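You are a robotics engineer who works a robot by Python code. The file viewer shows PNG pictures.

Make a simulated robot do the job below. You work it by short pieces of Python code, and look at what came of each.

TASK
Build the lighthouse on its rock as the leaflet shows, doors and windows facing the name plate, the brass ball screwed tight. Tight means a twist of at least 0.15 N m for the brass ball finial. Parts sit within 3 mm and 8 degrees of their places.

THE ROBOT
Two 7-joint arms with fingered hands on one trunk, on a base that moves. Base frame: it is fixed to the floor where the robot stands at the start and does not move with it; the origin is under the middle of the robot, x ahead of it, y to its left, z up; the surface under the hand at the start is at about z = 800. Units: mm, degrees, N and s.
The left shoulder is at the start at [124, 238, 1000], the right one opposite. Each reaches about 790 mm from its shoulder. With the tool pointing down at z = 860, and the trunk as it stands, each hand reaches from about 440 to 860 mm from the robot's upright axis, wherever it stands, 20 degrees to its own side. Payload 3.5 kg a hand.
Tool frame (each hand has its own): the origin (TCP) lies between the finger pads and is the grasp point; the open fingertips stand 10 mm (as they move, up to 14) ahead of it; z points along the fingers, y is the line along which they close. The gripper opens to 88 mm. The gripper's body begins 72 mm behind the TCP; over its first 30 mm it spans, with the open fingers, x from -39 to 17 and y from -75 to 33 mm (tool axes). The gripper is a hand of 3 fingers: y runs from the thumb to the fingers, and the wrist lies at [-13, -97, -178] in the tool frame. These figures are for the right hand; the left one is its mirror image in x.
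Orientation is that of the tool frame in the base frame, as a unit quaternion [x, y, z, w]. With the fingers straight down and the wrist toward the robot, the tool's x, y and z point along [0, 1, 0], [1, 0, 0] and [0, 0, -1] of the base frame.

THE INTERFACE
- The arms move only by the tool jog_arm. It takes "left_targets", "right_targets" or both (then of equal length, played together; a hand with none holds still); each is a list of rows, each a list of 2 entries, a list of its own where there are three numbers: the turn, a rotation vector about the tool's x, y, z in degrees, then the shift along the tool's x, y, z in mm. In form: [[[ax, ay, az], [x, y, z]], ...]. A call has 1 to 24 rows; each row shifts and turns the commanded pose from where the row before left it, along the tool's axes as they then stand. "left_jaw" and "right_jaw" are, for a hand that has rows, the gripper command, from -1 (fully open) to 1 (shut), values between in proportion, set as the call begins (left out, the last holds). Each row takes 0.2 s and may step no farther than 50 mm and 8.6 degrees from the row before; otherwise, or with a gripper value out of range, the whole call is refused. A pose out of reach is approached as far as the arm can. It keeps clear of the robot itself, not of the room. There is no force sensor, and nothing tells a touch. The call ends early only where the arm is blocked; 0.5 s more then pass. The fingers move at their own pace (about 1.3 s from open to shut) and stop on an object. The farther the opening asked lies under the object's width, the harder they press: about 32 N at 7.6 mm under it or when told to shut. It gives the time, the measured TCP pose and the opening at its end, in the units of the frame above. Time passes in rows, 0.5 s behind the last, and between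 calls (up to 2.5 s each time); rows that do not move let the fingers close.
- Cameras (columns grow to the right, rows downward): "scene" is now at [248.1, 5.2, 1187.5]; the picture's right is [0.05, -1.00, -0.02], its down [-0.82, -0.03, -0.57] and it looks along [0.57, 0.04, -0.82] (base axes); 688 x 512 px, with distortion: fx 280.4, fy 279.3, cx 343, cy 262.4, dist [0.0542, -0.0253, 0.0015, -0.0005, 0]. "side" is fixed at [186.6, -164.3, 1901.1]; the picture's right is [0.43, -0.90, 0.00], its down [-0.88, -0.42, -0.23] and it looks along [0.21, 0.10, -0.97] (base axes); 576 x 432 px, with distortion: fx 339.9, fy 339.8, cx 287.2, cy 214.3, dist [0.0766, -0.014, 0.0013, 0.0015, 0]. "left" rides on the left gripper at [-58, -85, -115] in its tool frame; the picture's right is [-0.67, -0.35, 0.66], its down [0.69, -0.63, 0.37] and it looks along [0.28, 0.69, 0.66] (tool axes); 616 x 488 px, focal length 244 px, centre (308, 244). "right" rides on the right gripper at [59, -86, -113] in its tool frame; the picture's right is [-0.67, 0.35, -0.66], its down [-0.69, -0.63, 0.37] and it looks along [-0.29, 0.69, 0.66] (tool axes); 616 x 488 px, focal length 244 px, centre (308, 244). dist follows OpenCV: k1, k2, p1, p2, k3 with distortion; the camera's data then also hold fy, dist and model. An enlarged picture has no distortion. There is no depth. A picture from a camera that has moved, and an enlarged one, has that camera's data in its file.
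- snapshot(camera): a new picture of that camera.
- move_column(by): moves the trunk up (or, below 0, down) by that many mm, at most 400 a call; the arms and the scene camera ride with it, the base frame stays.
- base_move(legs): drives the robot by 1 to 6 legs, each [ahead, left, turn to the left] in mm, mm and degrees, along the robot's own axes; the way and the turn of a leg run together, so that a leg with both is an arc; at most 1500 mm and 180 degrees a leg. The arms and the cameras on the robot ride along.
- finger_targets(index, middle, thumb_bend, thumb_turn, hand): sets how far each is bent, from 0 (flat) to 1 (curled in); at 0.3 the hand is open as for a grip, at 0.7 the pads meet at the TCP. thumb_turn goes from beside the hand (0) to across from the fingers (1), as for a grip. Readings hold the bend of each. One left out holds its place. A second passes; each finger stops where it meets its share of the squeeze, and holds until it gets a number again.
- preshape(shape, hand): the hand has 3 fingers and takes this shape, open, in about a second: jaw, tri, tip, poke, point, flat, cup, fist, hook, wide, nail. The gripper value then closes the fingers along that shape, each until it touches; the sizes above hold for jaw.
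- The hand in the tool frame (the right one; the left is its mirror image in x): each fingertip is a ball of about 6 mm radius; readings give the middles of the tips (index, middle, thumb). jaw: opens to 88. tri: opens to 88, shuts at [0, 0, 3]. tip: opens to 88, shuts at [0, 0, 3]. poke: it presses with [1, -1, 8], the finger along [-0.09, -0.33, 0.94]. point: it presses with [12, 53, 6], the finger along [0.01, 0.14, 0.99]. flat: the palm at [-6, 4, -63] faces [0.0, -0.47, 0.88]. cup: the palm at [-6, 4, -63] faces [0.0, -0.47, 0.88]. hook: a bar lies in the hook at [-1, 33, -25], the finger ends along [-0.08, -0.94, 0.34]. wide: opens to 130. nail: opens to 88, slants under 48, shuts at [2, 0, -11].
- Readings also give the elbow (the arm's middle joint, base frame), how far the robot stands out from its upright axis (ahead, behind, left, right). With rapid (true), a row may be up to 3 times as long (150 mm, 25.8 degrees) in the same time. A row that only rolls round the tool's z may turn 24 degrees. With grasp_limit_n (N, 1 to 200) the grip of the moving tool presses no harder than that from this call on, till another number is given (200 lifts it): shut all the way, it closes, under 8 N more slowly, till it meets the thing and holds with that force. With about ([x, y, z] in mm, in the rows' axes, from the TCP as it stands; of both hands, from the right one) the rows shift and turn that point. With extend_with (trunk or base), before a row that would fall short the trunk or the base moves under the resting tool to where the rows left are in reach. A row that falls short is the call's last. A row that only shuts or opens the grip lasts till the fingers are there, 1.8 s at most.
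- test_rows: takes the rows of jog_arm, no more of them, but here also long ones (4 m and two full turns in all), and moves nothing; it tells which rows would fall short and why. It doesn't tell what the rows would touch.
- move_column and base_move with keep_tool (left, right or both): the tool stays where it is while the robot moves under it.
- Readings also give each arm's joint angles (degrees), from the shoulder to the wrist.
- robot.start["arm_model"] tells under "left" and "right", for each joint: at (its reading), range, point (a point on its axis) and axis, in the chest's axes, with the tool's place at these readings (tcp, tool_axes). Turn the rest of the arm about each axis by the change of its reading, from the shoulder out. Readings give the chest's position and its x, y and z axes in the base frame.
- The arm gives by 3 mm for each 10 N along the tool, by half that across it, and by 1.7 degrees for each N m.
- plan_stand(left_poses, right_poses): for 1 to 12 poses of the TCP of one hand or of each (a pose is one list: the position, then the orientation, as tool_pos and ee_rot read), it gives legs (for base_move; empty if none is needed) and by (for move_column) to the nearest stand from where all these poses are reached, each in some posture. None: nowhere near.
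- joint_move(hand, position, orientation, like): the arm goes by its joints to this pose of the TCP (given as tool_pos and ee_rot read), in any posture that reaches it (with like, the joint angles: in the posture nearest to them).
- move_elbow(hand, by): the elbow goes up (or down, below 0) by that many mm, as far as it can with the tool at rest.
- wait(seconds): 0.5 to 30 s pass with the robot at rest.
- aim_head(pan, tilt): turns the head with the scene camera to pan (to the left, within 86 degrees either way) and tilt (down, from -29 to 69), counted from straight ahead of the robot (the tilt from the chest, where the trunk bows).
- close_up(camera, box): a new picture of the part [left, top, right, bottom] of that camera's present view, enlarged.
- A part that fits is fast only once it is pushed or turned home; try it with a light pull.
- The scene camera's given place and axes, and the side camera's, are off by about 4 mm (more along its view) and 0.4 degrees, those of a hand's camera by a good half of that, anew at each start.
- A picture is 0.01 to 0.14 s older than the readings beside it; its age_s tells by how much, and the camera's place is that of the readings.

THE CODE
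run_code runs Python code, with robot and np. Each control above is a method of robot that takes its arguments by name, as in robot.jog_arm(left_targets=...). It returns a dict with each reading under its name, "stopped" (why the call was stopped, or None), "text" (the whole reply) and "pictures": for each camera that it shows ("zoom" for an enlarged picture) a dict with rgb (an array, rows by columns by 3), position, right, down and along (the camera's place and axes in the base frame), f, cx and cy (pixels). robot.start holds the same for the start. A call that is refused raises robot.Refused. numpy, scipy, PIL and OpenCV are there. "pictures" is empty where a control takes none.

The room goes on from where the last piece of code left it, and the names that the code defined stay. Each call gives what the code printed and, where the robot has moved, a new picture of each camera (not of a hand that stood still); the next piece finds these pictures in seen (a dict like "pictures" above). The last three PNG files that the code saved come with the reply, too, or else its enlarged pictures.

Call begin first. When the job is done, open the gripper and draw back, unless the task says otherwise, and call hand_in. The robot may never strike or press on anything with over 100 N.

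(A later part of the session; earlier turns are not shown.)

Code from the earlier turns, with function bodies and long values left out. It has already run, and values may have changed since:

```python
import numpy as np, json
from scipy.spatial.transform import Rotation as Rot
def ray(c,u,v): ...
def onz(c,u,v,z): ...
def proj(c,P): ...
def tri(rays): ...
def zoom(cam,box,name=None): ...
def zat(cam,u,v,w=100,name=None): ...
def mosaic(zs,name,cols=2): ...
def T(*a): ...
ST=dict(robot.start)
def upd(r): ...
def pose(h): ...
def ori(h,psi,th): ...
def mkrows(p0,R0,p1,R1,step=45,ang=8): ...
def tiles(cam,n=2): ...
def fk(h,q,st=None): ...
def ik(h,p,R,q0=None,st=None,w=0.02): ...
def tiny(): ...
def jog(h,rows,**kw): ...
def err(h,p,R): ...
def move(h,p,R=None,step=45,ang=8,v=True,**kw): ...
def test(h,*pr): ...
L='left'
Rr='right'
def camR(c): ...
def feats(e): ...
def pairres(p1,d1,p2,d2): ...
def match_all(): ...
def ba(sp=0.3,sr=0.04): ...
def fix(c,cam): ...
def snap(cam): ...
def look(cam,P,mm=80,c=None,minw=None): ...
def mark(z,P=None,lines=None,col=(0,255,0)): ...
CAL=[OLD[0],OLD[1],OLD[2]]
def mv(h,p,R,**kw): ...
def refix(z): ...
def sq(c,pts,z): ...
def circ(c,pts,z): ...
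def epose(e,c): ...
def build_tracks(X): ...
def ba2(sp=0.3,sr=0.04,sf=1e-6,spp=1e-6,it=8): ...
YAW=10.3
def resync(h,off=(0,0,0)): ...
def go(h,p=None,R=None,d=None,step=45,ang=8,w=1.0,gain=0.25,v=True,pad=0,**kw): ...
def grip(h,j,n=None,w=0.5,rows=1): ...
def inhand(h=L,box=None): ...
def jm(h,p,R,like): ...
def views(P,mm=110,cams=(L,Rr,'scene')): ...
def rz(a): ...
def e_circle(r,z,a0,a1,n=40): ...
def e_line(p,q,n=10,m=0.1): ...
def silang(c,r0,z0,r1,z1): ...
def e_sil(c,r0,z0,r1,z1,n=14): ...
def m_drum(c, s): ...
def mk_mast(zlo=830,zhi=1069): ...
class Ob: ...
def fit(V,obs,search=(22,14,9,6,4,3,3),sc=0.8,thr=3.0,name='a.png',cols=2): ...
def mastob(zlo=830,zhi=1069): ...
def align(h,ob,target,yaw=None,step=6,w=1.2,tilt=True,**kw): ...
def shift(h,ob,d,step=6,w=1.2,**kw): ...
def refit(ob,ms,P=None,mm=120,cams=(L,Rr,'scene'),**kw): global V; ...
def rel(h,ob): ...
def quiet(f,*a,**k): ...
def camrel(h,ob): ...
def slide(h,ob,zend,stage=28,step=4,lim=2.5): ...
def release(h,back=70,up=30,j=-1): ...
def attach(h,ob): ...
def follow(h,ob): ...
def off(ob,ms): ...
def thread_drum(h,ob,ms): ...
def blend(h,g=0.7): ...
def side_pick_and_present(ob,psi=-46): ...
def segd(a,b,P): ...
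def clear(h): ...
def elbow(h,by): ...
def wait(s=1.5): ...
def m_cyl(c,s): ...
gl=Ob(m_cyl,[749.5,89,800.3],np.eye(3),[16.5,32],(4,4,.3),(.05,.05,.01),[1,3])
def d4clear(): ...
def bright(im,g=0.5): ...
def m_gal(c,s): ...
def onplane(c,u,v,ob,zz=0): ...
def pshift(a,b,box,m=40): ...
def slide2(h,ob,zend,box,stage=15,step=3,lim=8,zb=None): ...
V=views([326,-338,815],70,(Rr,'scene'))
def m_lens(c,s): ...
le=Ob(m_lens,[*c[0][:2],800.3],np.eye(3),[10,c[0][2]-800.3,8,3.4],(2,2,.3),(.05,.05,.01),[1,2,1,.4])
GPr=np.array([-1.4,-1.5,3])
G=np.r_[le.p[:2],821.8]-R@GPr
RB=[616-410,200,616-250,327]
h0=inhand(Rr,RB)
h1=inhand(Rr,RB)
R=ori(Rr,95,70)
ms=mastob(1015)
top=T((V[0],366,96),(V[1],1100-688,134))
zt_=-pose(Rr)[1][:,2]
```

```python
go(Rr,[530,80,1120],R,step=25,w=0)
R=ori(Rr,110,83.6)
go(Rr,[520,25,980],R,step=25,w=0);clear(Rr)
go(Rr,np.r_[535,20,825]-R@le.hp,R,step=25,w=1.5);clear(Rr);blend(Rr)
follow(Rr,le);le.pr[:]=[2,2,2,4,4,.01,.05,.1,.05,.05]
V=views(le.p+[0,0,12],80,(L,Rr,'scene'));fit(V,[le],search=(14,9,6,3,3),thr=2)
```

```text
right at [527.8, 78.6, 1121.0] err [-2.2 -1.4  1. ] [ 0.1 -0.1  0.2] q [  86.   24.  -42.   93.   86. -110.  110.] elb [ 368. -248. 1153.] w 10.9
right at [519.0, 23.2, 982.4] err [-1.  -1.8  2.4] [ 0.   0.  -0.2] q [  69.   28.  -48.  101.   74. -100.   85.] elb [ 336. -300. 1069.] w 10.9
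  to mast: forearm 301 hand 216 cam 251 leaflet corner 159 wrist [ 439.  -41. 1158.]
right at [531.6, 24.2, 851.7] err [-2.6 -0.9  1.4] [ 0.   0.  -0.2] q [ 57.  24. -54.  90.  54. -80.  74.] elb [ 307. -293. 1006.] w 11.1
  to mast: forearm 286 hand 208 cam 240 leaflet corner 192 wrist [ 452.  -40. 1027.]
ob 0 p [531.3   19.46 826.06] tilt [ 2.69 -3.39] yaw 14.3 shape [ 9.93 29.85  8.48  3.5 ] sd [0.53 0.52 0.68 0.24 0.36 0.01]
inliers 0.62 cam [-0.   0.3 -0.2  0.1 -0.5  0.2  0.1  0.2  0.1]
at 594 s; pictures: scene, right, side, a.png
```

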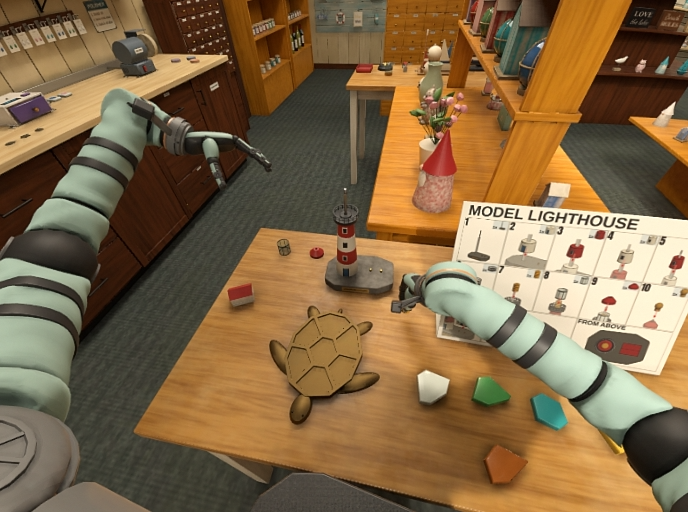

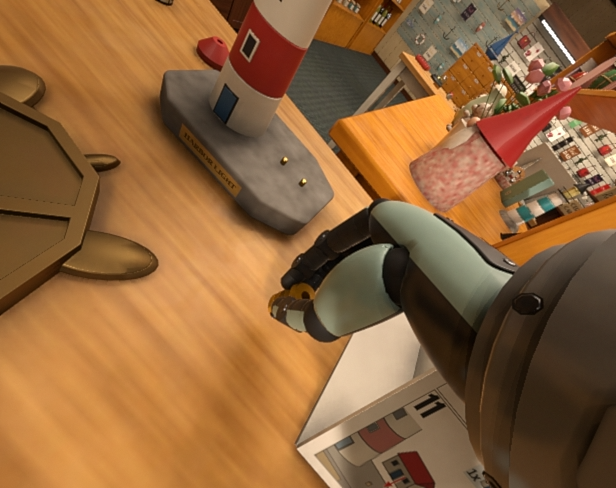

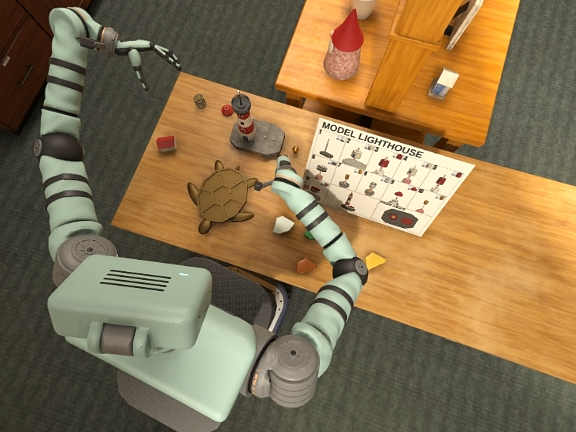

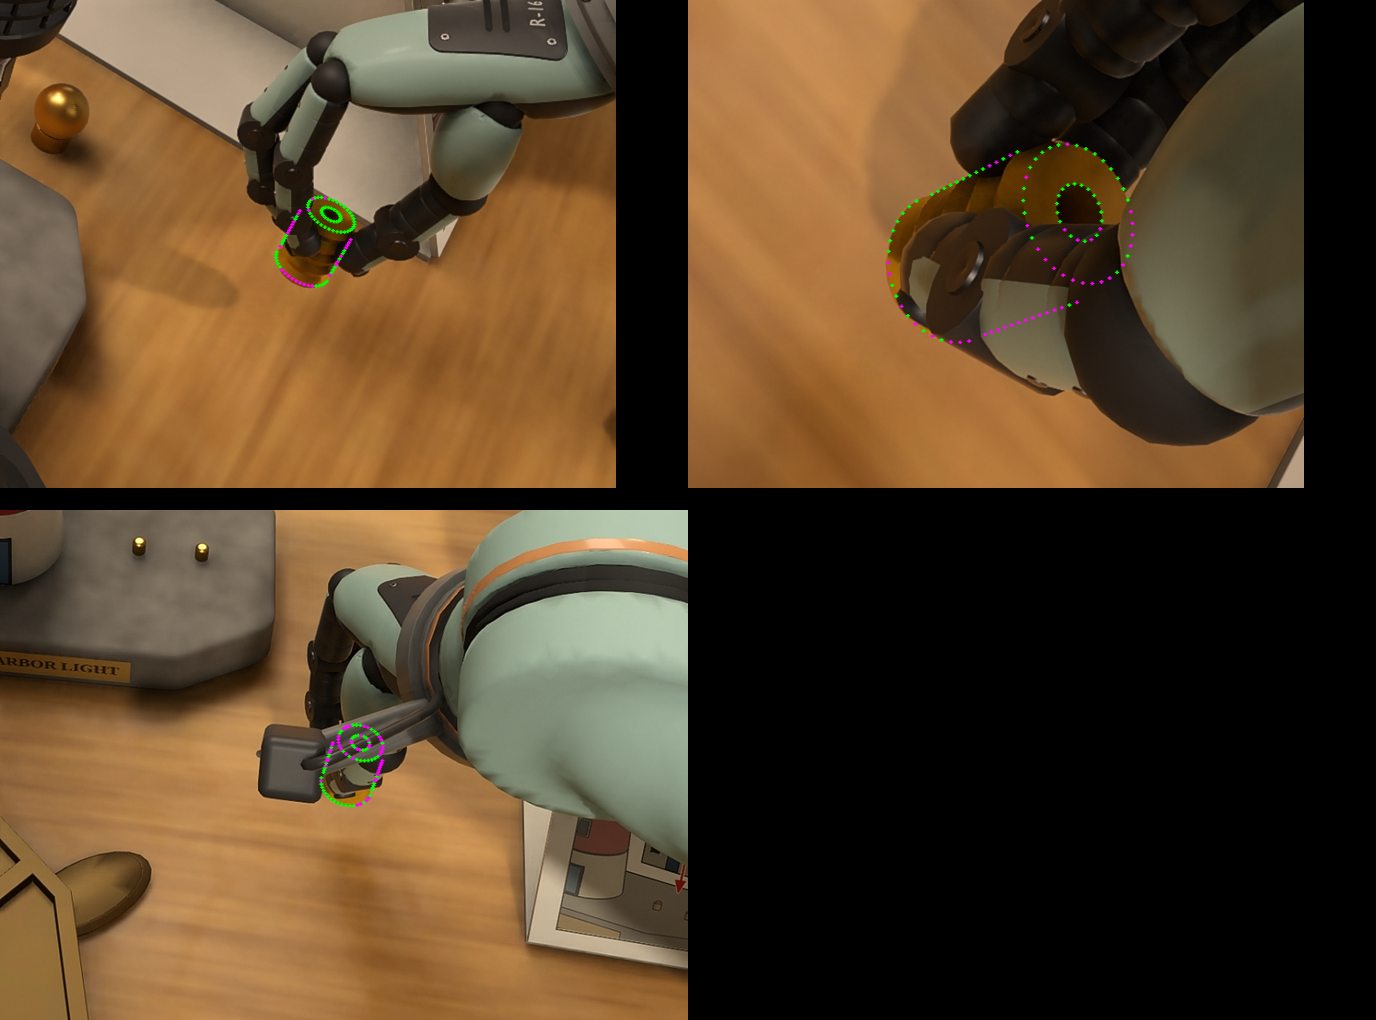

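```python
align(Rr,le,[535,20,806],None,step=7,w=0.6)
shift(Rr,le,[0,0,-6.3],step=2,w=0.6)
grip(Rr,0.1,w=0.8)
go(Rr,d=[0,0,50],step=12,w=0)
go(Rr,[470,-60,1050],ori(Rr,105,65),step=30,w=0)
go(Rr,[480,-120,1170],ori(Rr,105,55),step=30)
R=ori(L,-110,90)
go(L,[470,330,1050],ori(L,-105,65),step=35,w=0,left_jaw=0.0);clear(L)
go(L,[470,150,960],R,step=35,w=0);clear(L)
go(L,[535,22,880],R,step=30);clear(L);blend(L)
le.p[:]=[535,20,800.3];le.R=np.eye(3);le.pr[:]=[3,3,.3,.05,.05,.01,.05,.1,.05,.05]
V=views(le.p+[0,0,15],80,(L,Rr));fit(V,[le],search=(25,14,9,6,3,3),thr=2)
```

```text
right at [534.2, 25.3, 830.6] err [-0.5 -1.1 -0.4] [-0.  -0.4  0.1] q [ 57.  22. -57.  87.  48. -79.  74.] elb [ 304. -282. 1000.] w 10.4
right at [535.5, 25.5, 824.4] err [ 0.8 -0.9 -0.3] [-0.  -0.4  0.1] q [ 56.  21. -57.  86.  47. -78.  73.] elb [ 304. -280.  998.] w 10.4
grip 39.0 [[4.9, 26.0, 4.2], [-10.1, 26.0, 3.7], [0.3, -25.8, 1.0]] [535.6, 25.5, 824.2]
right at [534.4, 24.6, 874.5] err [-0.3 -1.8 -0.2] [ 0.1 -0.4  0.1] q [ 59.  23. -54.  92.  54. -87.  76.] elb [ 314. -285. 1014.] w 39.0
right at [468.0, -60.6, 1048.2] err [-2.  -0.6 -1.8] [-0.2 -0.2  0.2] q [ 58.  48. -33. 121.  89. -94.  92.] elb [ 294. -408. 1078.] w 39.0
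right at [479.3, -120.1, 1168.3] err [-0.7 -0.1 -1.7] [-0.4 -0.1  0.2] q [ 64.  59. -19. 113. 114. -94.  86.] elb [ 282. -446. 1137.] w 39.0
left at [467.6, 331.4, 1051.1] err [-2.4  1.4  1.1] [ 0.1 -0.  -0.1] q [ 25.  75.   1. 107. 120. -83.  42.] elb [ 140.  523. 1106.] w 42.9
  to mast: forearm 355 hand 239 cam 298 leaflet corner 414 wrist [ 396.  440. 1207.]
left at [469.9, 150.6, 958.2] err [-0.1  0.6 -1.8] [ 0.2 -0.   0.2] q [ 49.  54. -38. 125.  77. -99.  76.] elb [ 256.  439. 1058.] w 44.6
  to mast: forearm 242 hand 174 cam 260 leaflet corner 280 wrist [ 383.  195. 1136.]
left at [534.5, 22.4, 878.7] err [-0.5  0.4 -1.3] [ 0.2 -0.   0.2] q [ 56.  27. -49.  96.  57. -91.  72.] elb [ 304.  314. 1010.] w 44.6
  to mast: forearm 212 hand 193 cam 269 leaflet corner 200 wrist [ 448.   67. 1057.]
ob 0 p [536.73  18.83 800.29] tilt [ 0. -0.] yaw 0.0 shape [ 9.91 29.85  8.48  3.49] sd [0.59 0.58 0.29 0.05 0.05 0.01]
inliers 1.00 cam [ 0.5  0.4  0.2 -0.6 -0.4 -0.2]
at 615 s; pictures: scene, right, left, side, a.png
```

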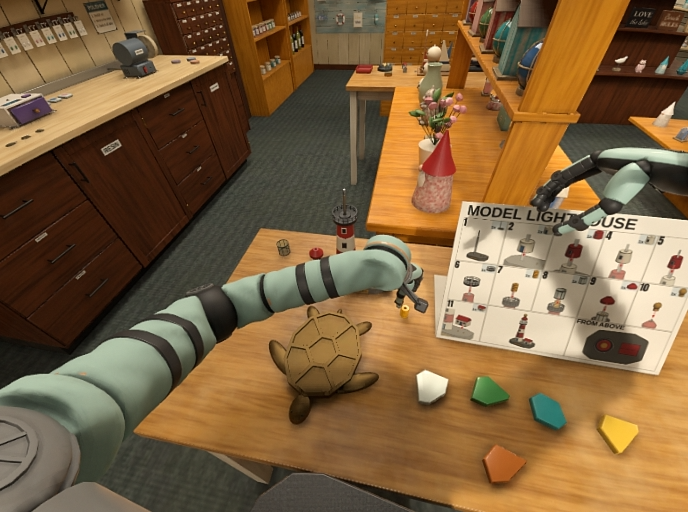

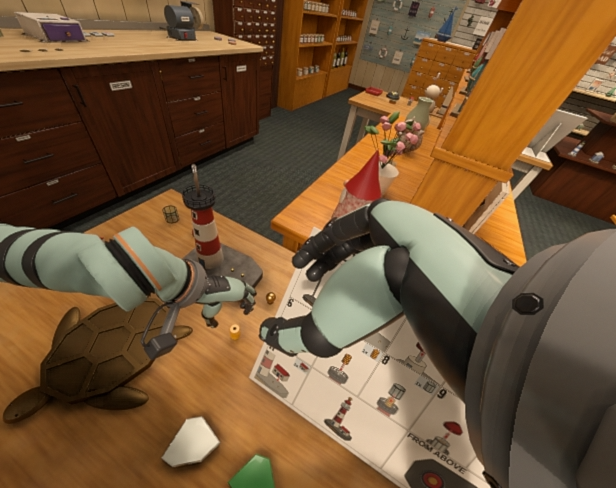

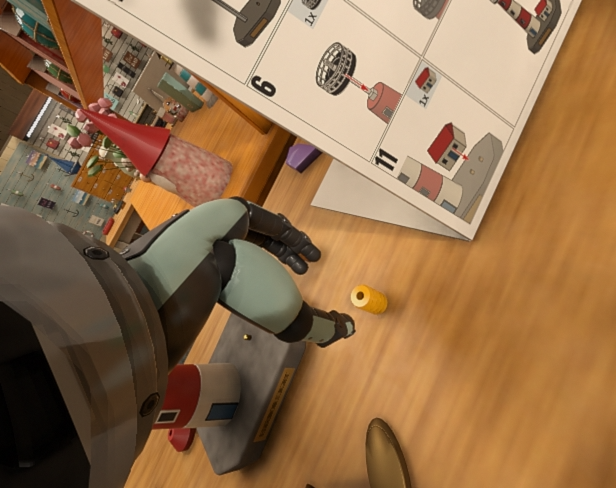

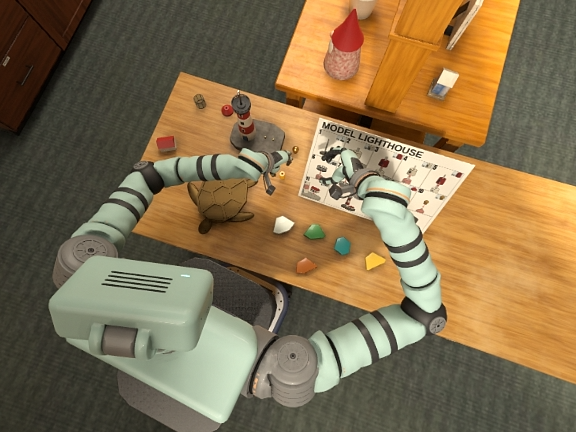

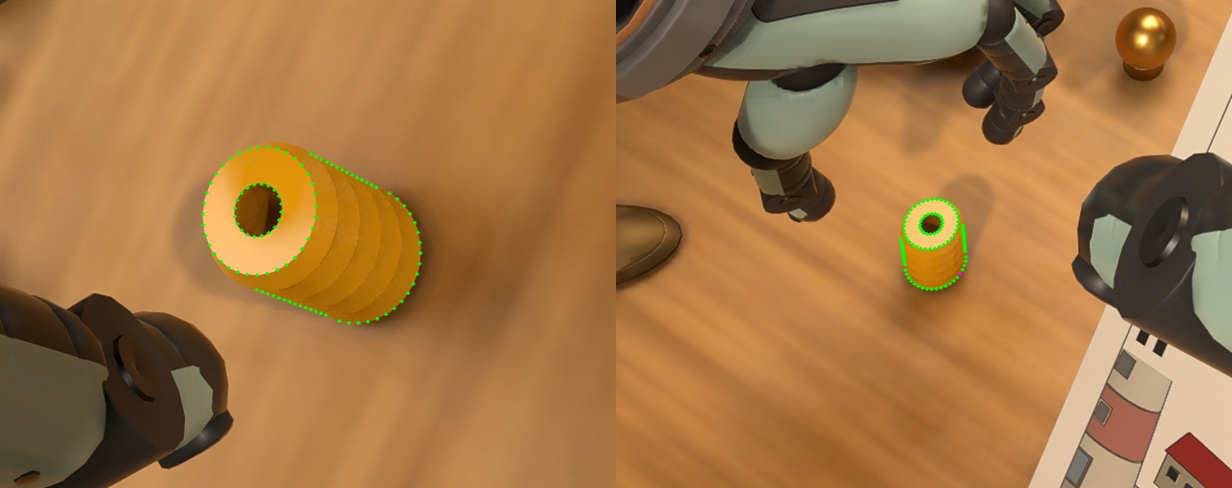

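```python
G=np.r_[le.p[:2],821]-R@[1.3,-1.5,3]
go(L,G+[0,0,25],R,step=15,w=0.5);go(L,G,step=8)
grip(L,1,8,w=1.5);attach(L,le)
go(L,d=[0,0,20],step=6,w=0);go(L,[500,90,960],step=30,w=0);clear(L)
R=ori(L,-115,90);go(L,[520,190,1125],R,step=35,w=0);clear(L)
go(L,np.r_[620.6,190.5,1088]-R@le.hp,R,step=22,w=0.5);clear(L)
go(Rr,[545,20,1115],ori(Rr,120,35),step=30,right_jaw=-1,w=1.5);blend(L)
follow(L,le);le.pr[:]=[3,3,3,6,6,.01,.05,.1,.05,.05];ms=mastob(1015)
refit(le,ms,P=[620.6,190.5,1085],mm=90,search=(30,20,12,8,5,3,3),thr=2)
```

```text
left at [537.2, 19.2, 849.1] err [-0.5  2.1  0.1] [ 0.2 -0.   0.2] q [ 54.  26. -51.  92.  52. -86.  70.] elb [298. 308. 999.] w 44.6
left at [537.3, 16.9, 823.7] err [-0.4 -0.2 -0.3] [ 0.1 -0.   0.2] q [ 53.  24. -52.  89.  49. -82.  68.] elb [291. 305. 991.] w 44.6
grip 12.2 [[-5.0, 10.9, 3.0], [9.3, 12.5, 2.0], [-0.2, -12.7, 2.7]] [537.3, 16.9, 823.6]
left at [538.9, 18.2, 842.7] err [ 1.3  1.2 -1.2] [ 0.1 -0.   0.1] q [ 54.  25. -51.  92.  52. -85.  69.] elb [294. 309. 998.] w 12.2
left at [500.1, 90.1, 959.6] err [ 0.1  0.1 -0.4] [-0.4  0.2 -0.3] q [  56.   41.  -41.  115.   74. -104.   78.] elb [ 294.  382. 1044.] w 11.8
  to mast: forearm 218 hand 168 cam 254 leaflet corner 220 wrist [ 414.  137. 1138.]
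left at [521.6, 192.0, 1124.2] err [ 1.6  2.  -0.8] [-0.4  0.  -0.1] q [  69.   60.  -28.  108.  107. -108.   64.] elb [ 289.  442. 1156.] w 11.7
  to mast: forearm 281 hand 148 cam 248 leaflet corner 273 wrist [ 439.  246. 1302.]
left at [622.9, 188.7, 1112.4] err [1.9 0.1 1.1] [-0.3  0.1 -0.1] q [  75.   46.  -29.   81.   96. -104.   45.] elb [ 329.  378. 1148.] w 11.7
  to mast: forearm 217 hand 79 cam 167 leaflet corner 238 wrist [ 541.  243. 1290.]
right at [544.1, 17.9, 1114.9] err [-0.9 -2.1 -0.1] [ 0.1 -0.2  0. ] q [ 65.  29. -23.  84. 110. -82.  60.] elb [ 332. -313. 1064.] w 83.3
ob 0 p [ 624.62  192.64 1088.33] tilt [0.2  1.32] yaw -5.3 shape [ 9.92 29.86  8.51  3.47] sd [0.55 0.51 0.15 0.22 0.26 0.01]
ob 1 p [620.98 190.27   0.  ] tilt [-0.  0.] yaw 10.3 shape [] sd [0.54 0.5  0.   0.   0.   0.  ]
inliers 0.81 cam [-0.1  0.3 -0.2 -0.1  0.1 -0.3  0.2 -0.6  0. ]
offset to mast [3.64 2.37] top offset [3.78 3.34]
at 633 s; pictures: scene, right, left, side, a.png
```

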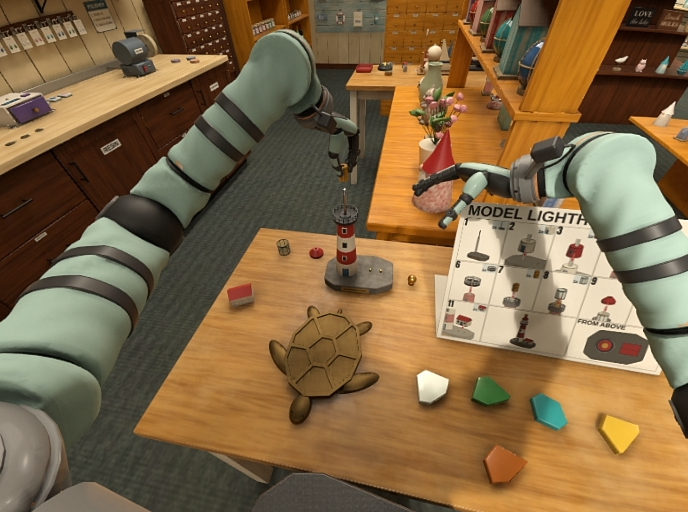

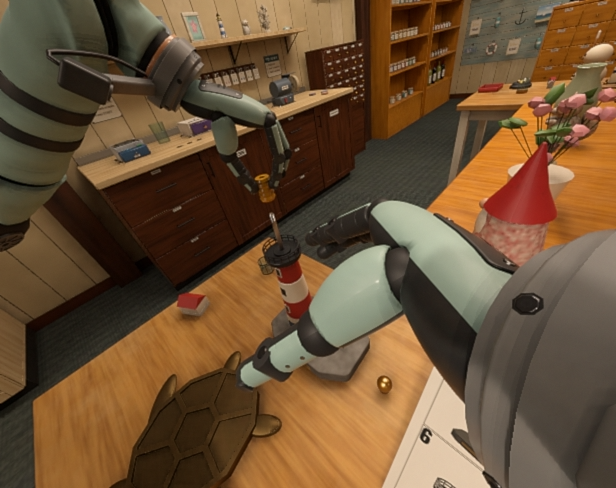

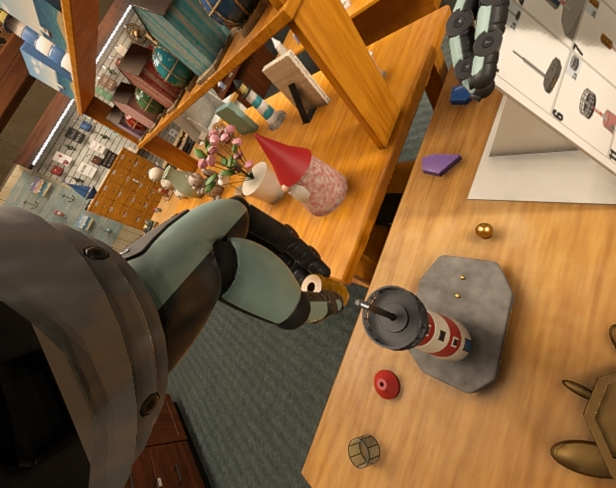

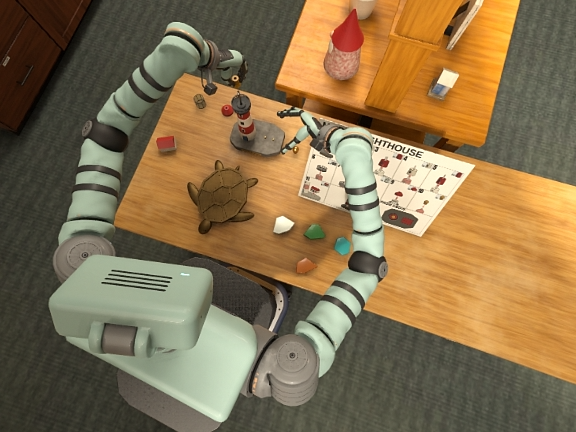

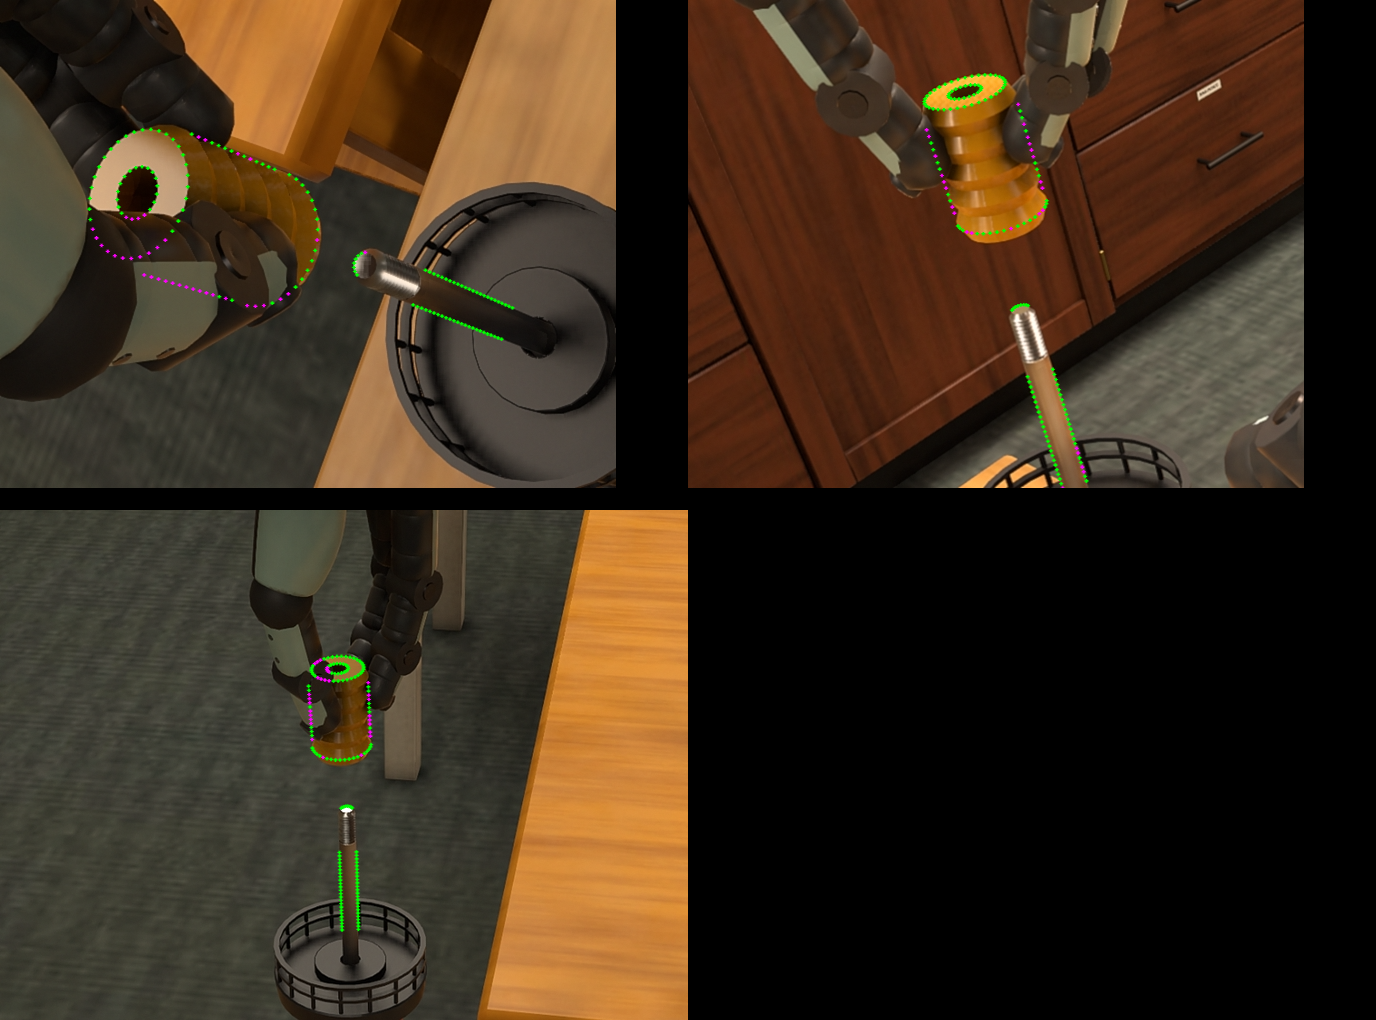

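```python
def servo(h,ob,ms,z,tol=0.45,n=6,yaw=None,P=None,mm=80,tilt_tol=1.2,**kw):
    for k in range(n):
        g=1.0 if k==0 else 0.75
        quiet(align,h,ob,[*(ms.p[:2]+(1-g)*(ob.p-ms.p)[:2]),z],yaw,step=4,w=1.0,tilt=np.linalg.norm(ob.tilt())>tilt_tol*0.6)
        quiet(refit,ob,ms,P=P if P is not None else [*ms.p[:2],z+5],mm=mm,search=(14,9,6,3,3),thr=2,**kw)
        o=off(ob,ms);print('servo',(ob.p-ms.p)[:2],'z %.1f'%ob.p[2],'tilt',ob.tilt())
        if o[0]<tol and o[1]<tilt_tol: return True
    return False
ok=servo(L,le,ms,1072.5)
assert ok
shift(L,le,[0,0,-12],step=1.5)
refit(le,ms,P=[620.6,190.5,1068],mm=80,search=(14,9,6,3,3),thr=2)
```

```text
servo [-0.71  0.14] z 1071.2 tilt [-0.13 -1.64]
servo [-0.04  0.5 ] z 1072.4 tilt [-0.13 -0.2 ]
servo [0.13 0.2 ] z 1072.5 tilt [-0.72 -0.3 ]
left at [617.7, 185.6, 1085.7] err [-1.5 -0.2  0.8] [-0.   0.1  0.1] q [  71.   46.  -29.   84.   94. -101.   45.] elb [ 324.  384. 1129.] w 11.3
ob 0 p [ 619.62  189.82 1061.98] tilt [ 0.49 -0.87] yaw -5.3 shape [ 9.95 29.84  8.52  3.46] sd [0.55 0.51 0.2  0.22 0.26 0.01]
ob 1 p [620.26 190.    -0.  ] tilt [-0. -0.] yaw 10.3 shape [] sd [0.55 0.51 0.   0.   0.   0.  ]
inliers 0.79 cam [ 0.4  0.2  0.3 -0.6  0.4  0.2  0.3 -0.6  0.4]
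offset to mast [-0.64 -0.18] top offset [-0.28 -0.82]
at 642 s; pictures: scene, left, side, a.png
```

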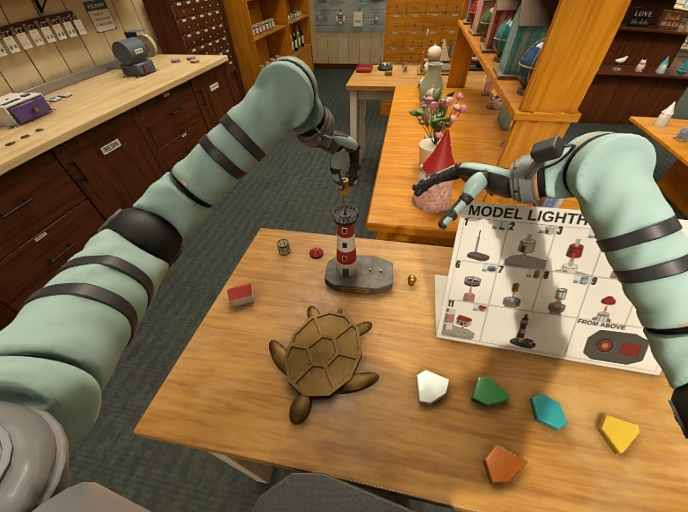

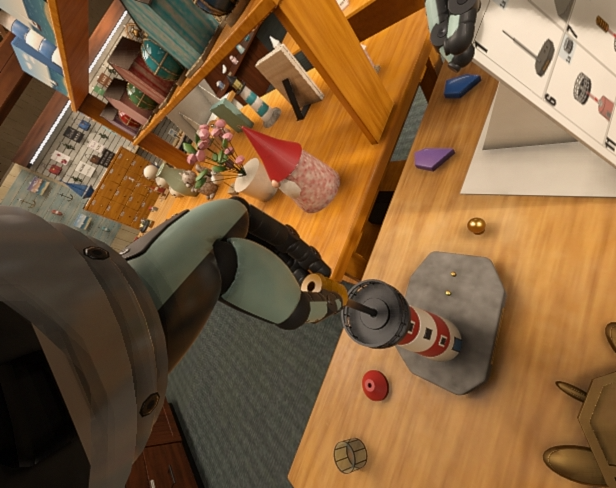

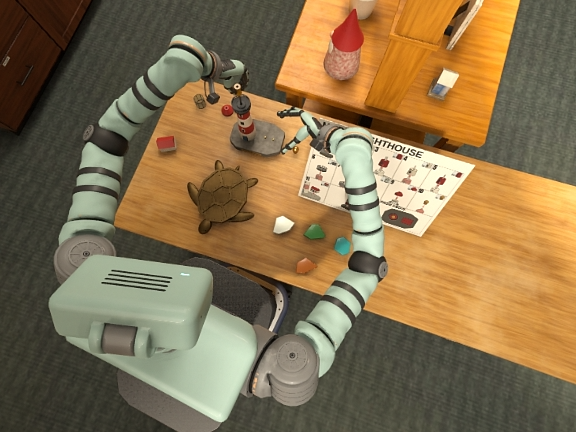

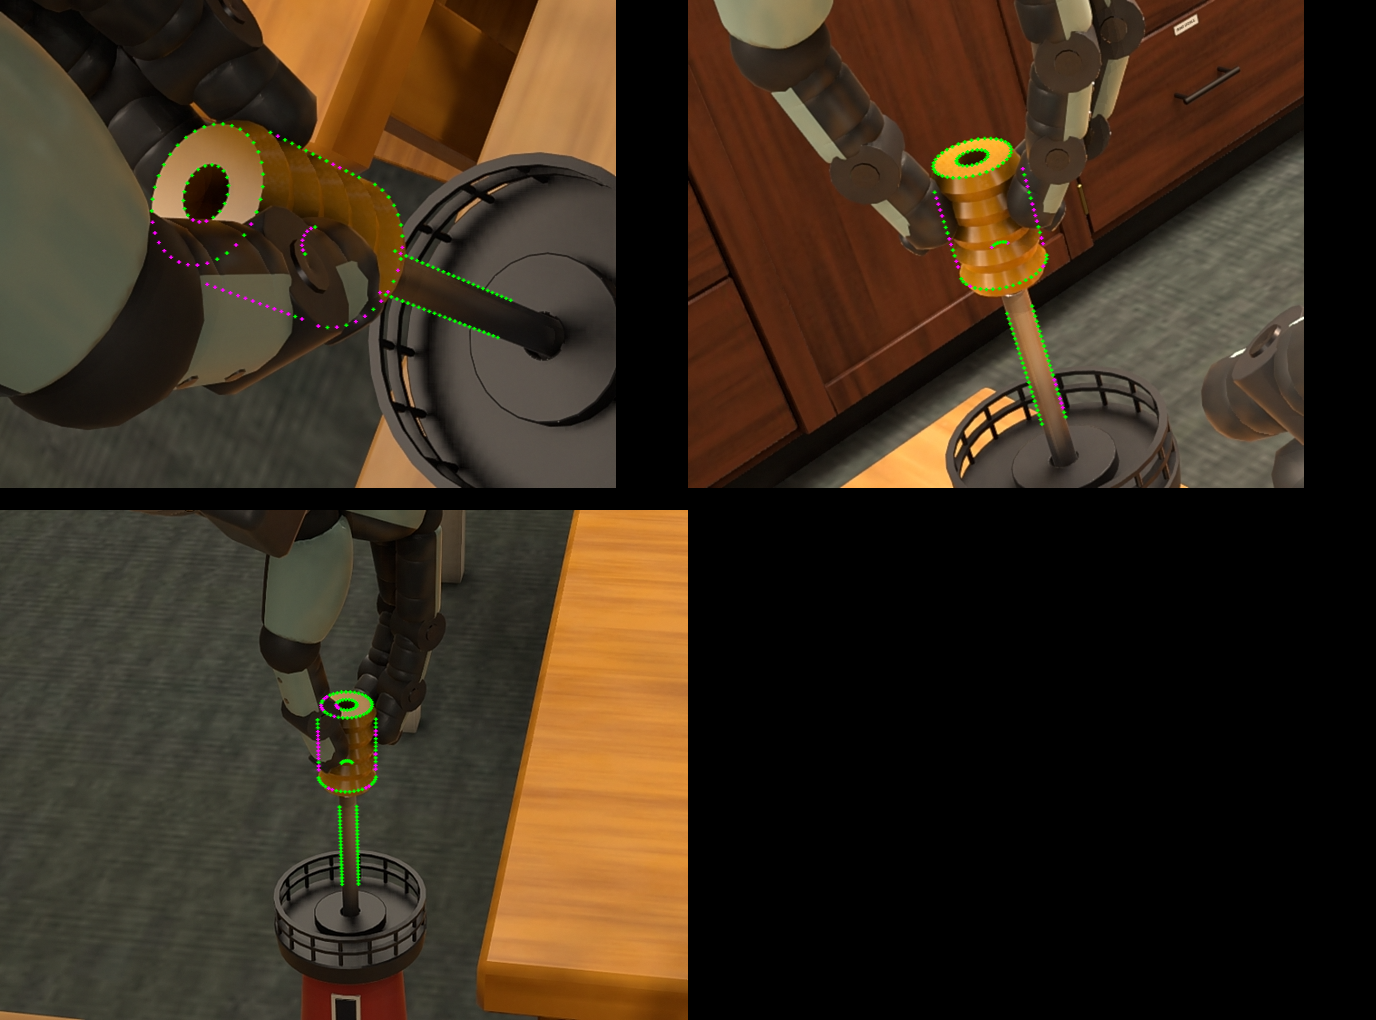

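```python
def slide3(h,ob,ms,zend,stage=14,step=2.5,lim=2.0,mm=90,corr=0.5,dz=15,**kw):
    while ob.p[2]>zend+0.8:
        d=np.r_[-corr*(ob.p+ob.R[:,2]*8-ms.p)[:2],-min(stage,ob.p[2]-zend)];ze=ob.p[2]+d[2]
        quiet(shift,h,ob,d,step=step,w=0.7)
        quiet(refit,ob,ms,P=[*ms.p[:2],ze+dz],mm=mm,search=(14,9,6,3,3),thr=2,**kw)
        print('z %.1f want %.1f'%(ob.p[2],ze),(ob.p-ms.p)[:2],'tilt',ob.tilt(),'w',ST[h+'_gripper_width'])
        if ob.p[2]-ze>lim: print('HELD UP');return False
        if ze<=zend+0.01: break
    return True
ok=slide3(L,le,ms,1005.5)
```

```text
z 1047.8 want 1048.0 [0.11 0.42] tilt [1.57 0.62] w 9.9
z 1033.0 want 1033.8 [-0.   0.1] tilt [1.1  0.41] w 10.2
z 1019.8 want 1019.0 [0.03 0.17] tilt [ 0.25 -0.09] w 10.1
z 1006.2 want 1005.8 [ 0.38 -0.07] tilt [0.05 0.28] w 10.4
at 651 s; pictures: scene, left, side, a.png
```

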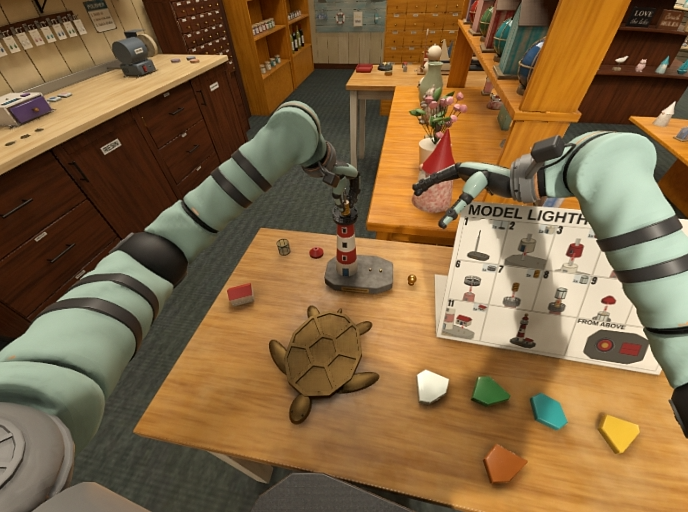

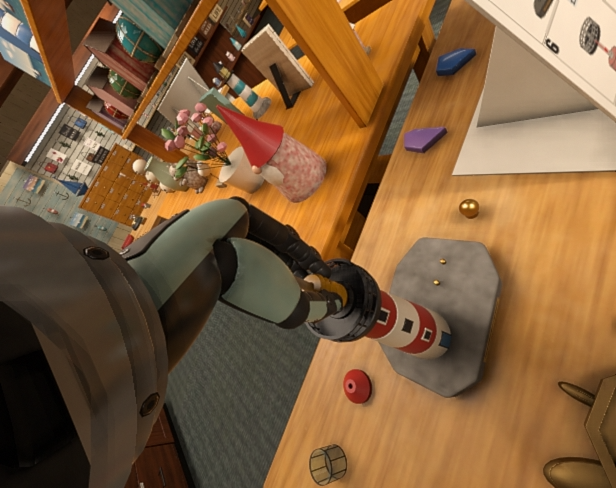

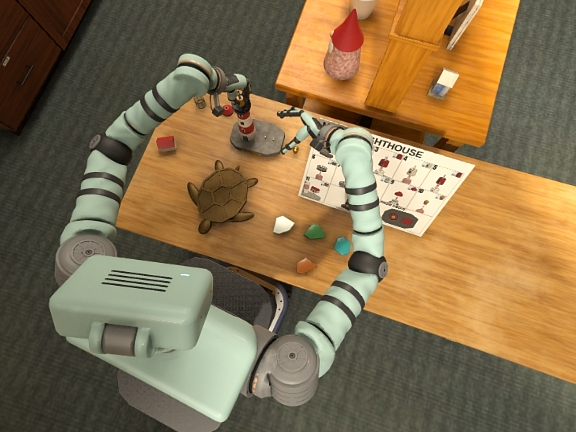

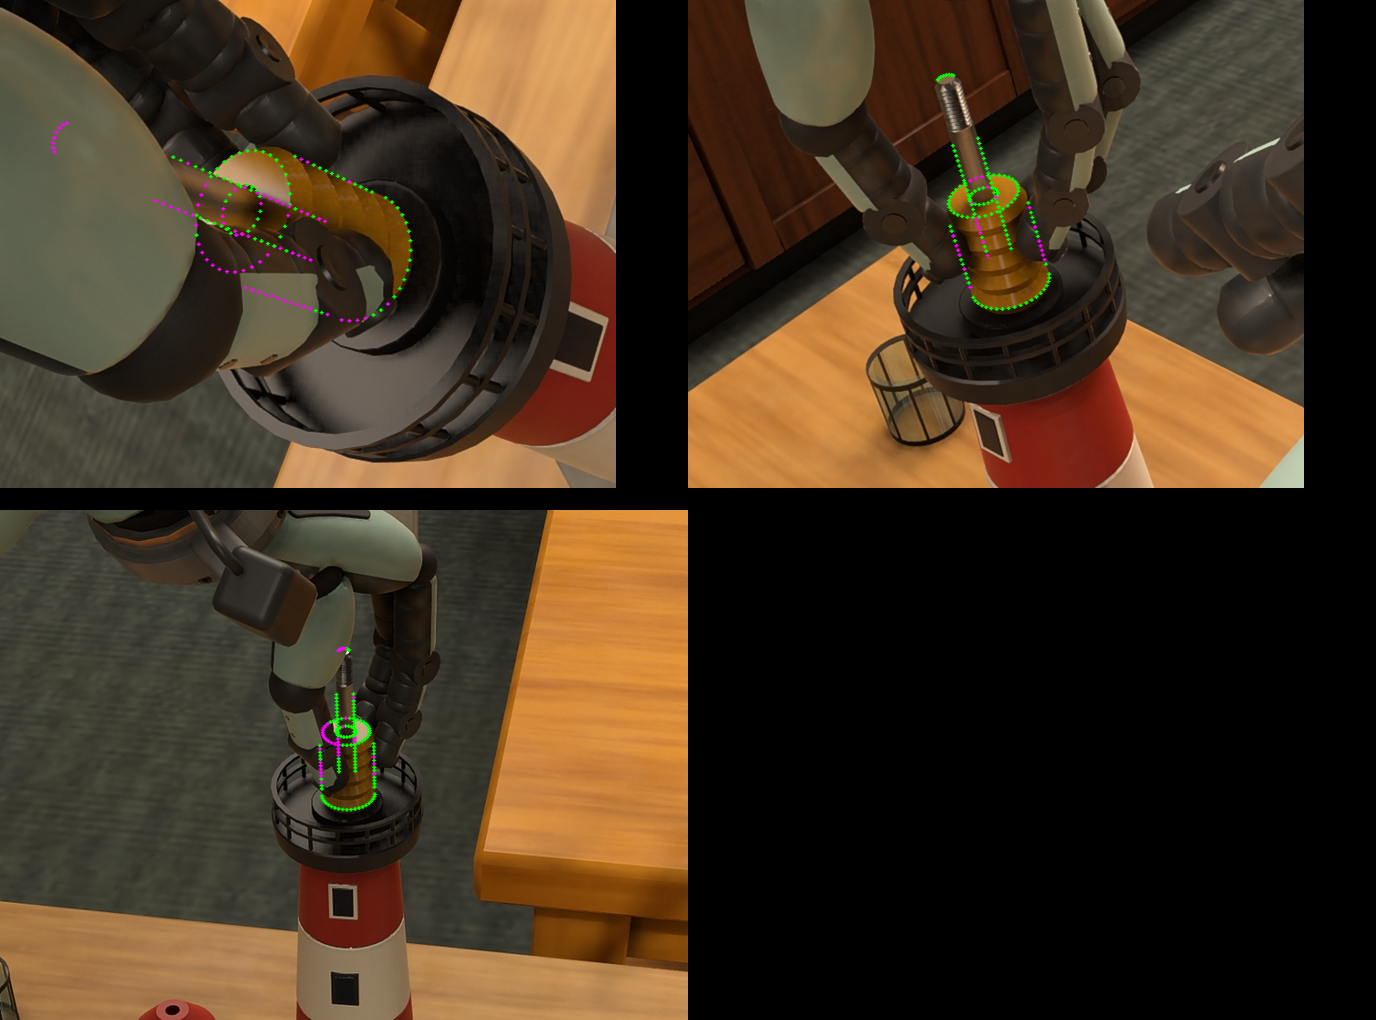

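```python
grip(L,0.15,w=0.8)
go(L,d=[0,0,75],step=12,w=0)
go(L,[600,340,1080],ori(L,-100,90),step=30,w=0,left_jaw=-0.35)
R=ori(L,-90,90)
go(L,[654,400,880],R,step=30);blend(L)
gl.p[:]=[655,400,800.3];gl.R=np.eye(3);gl.shape[:]=[17.6,34.4];gl.pr[:]=[3,3,.3,.05,.05,.01,.2,.4]
V=views(gl.p+[0,0,17],75,(L,Rr));fit(V,[gl],search=(25,14,9,6,3,3),thr=2)
t=CAL[0]['tiles'][3]
mosaic([zat('scene',560,292,115),zat('scene',530,325,115)],'b.png')
```

```text
grip 35.5 [[-5.5, 25.2, 2.9], [9.7, 24.0, 2.8], [-0.6, -25.2, 2.9]] [620.4, 187.7, 1029.0]
left at [618.1, 186.7, 1105.6] err [-1.1  1.2  1.7] [-0.   0.1  0.1] q [  74.   47.  -29.   82.   96. -104.   46.] elb [ 326.  383. 1140.] w 35.5
left at [600.4, 343.3, 1082.0] err [0.4 3.3 2. ] [-0.1 -0.1 -0.1] q [  60.   62.  -20.   86.   96. -100.   45.] elb [ 262.  460. 1128.] w 60.7
left at [653.0, 401.0, 881.2] err [-1.   1.   1.2] [-0.1 -0.1 -0.3] q [ 50.  48. -23.  61.  70. -69.  26.] elb [ 268.  422. 1047.] w 61.1
ob 0 p [656.61 400.44 800.17] tilt [-0.  0.] yaw 0.0 shape [17.52 33.81] sd [0.6  0.68 0.29 0.05 0.05 0.01]
inliers 0.79 cam [ 0.1 -0.5  0.5 -0.2  0.5  0.4]
at 660 s; pictures: scene, left, side, a.png, b.png
```

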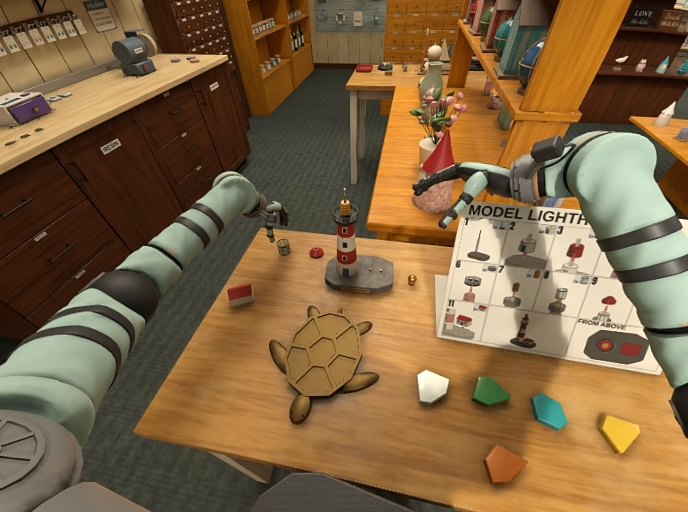

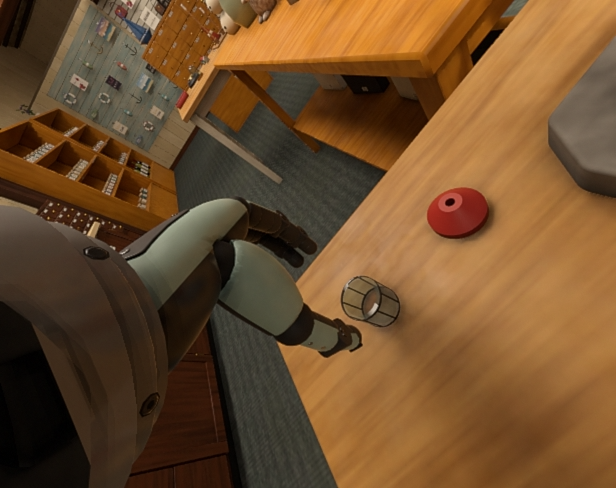

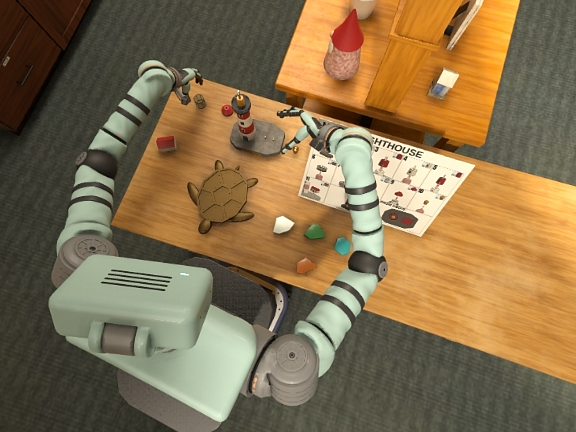

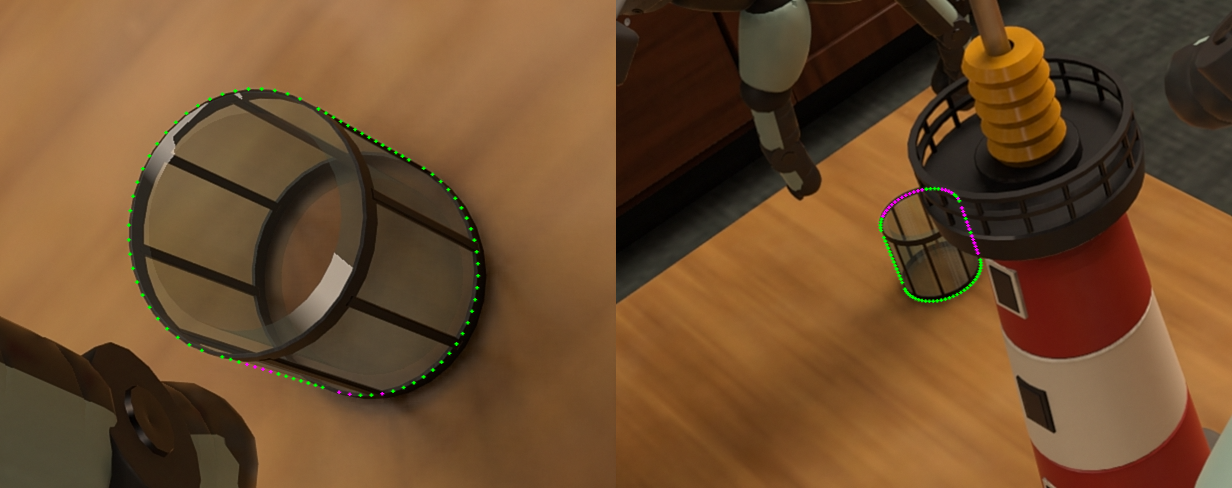

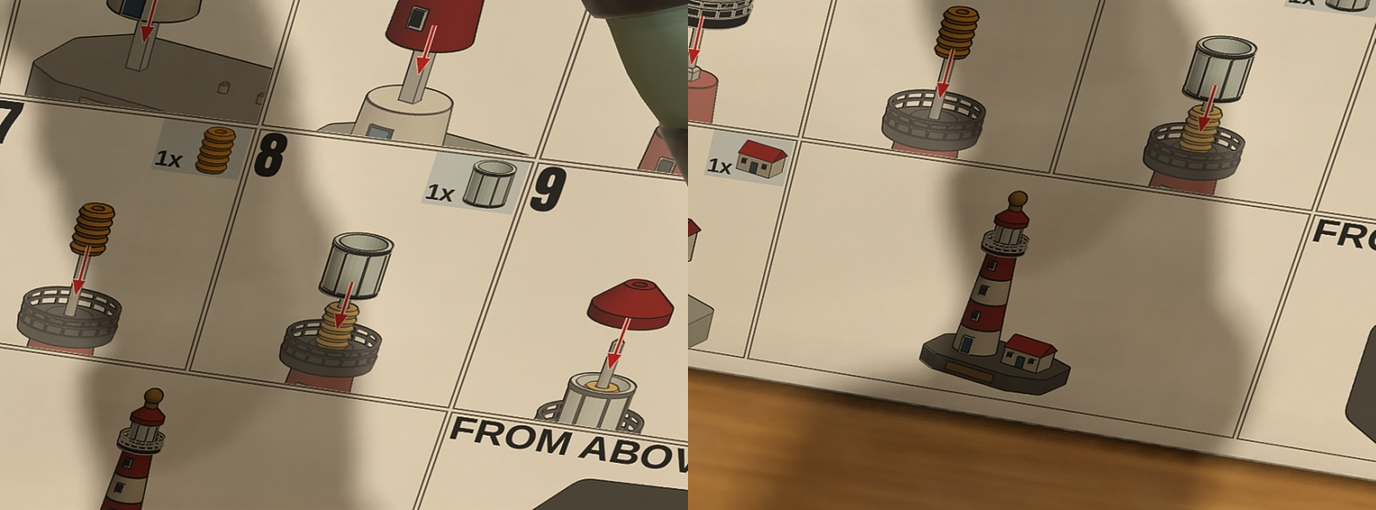

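```python
an=[]
for u,v,zz in[(375,197,832.3),(354,301,832.3),(148,251,832.3),(176,160,832.3),(472,247,802.3),(452,341,802.3)]:
    q=onz(V[0],u,v,zz)-gl.p;an.append(np.degrees(np.arctan2(q[1],q[0])));print(np.hypot(*q[:2]).round(1),an[-1]%45)
a=np.degrees(np.angle(np.exp(8j*np.radians(an)).sum()))/8;gl.R=rz(a);print(a)
G=np.r_[gl.p[:2],826]-R@[1.3,-1.5,3]
go(L,G+[0,0,25],R,step=15,w=0.5);go(L,G,step=8)
grip(L,1,8,w=1.5);attach(L,gl)
dpsi=[(YAW-a+45*k) for k in range(-4,4)];dpsi=min(dpsi,key=lambda x:abs(x+22));print('turn',dpsi)
go(L,d=[0,0,20],step=6,w=0);R=ori(L,-90+dpsi,90);go(L,[590,340,1130],R,step=32,w=0)
go(L,np.r_[620.6,190.5,1084]-R@gl.hp,R,step=22,w=1.5);clear(L);blend(L)
def m_glass(c,s):
    r,h=s;a,b=silang(c,r,0,r,h);E=e_sil(c,r-0.2,3,r-0.2,h-3,8)
    E.append(e_circle(r,0,a-b,a+b,30));E.append(e_circle(r,h,a+b,a-b+2*np.pi,30));return E
gl.model=m_glass
follow(L,gl);gl.pr[:]=[3,3,3,3,3,.01,.1,.3];ms=mastob(1038)
refit(gl,ms,P=[620.6,190.5,1082],mm=100,search=(30,20,12,8,5,3,3),thr=2)
```

```text
17.9 14.078104087443805
18.6 17.667005651489404
15.8 22.97018470746613
14.3 17.122559793236693
17.6 14.520570727956326
17.9 16.58118688059463
17.072526542240652
left at [658.3, 397.8, 852.8] err [ 0.2 -1.3 -1.2] [-0.1 -0.1  0.2] q [ 50.  45. -24.  56.  67. -65.  24.] elb [ 271.  411. 1040.] w 61.1
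left at [659.4, 399.7, 828.6] err [ 1.3  0.6 -0.4] [-0.1 -0.1  0.1] q [ 50.  44. -24.  52.  66. -61.  20.] elb [ 274.  401. 1035.] w 61.1
grip 24.1 [[-5.2, 16.4, 4.0], [10.6, 13.8, 3.4], [0.7, -24.6, 2.3]] [659.5, 399.8, 828.8]
turn -6.7725265422406515
left at [660.0, 401.3, 848.7] err [ 1.6  2.  -0.2] [-0.  -0.   0.1] q [ 50.  45. -24.  55.  67. -64.  22.] elb [ 268.  411. 1037.] w 24.1
left at [591.2, 339.4, 1132.4] err [ 1.2 -0.6  2.4] [ 0.1 -0.1  0.1] q [  66.   63.  -20.   87.  100. -109.   54.] elb [ 270.  455. 1156.] w 23.8
left at [623.9, 188.6, 1111.4] err [ 0.5 -0.9 -1.2] [ 0.1 -0.1  0.1] q [  77.   46.  -34.   84.   90. -110.   69.] elb [ 333.  373. 1154.] w 24.7
  to mast: forearm 216 hand 78 cam 166 leaflet corner 237 wrist [ 529.  213. 1289.]
ob 0 p [ 622.15  189.03 1083.28] tilt [-2.69 -1.52] yaw 10.2 shape [17.6  34.54] sd [0.56 0.53 0.22 0.47 0.62 0.01]
ob 1 p [620.76 190.82   0.  ] tilt [-0.  0.] yaw 10.3 shape [] sd [0.55 0.52 0.   0.   0.   0.  ]
inliers 0.78 cam [ 0.5 -0.   0.  -0.6  0.1 -1.4  0.1 -0.1  0. ]
offset to mast [ 1.39 -1.79] top offset [-0.58 -2.9 ]
at 674 s; pictures: scene, left, side, a.png
```

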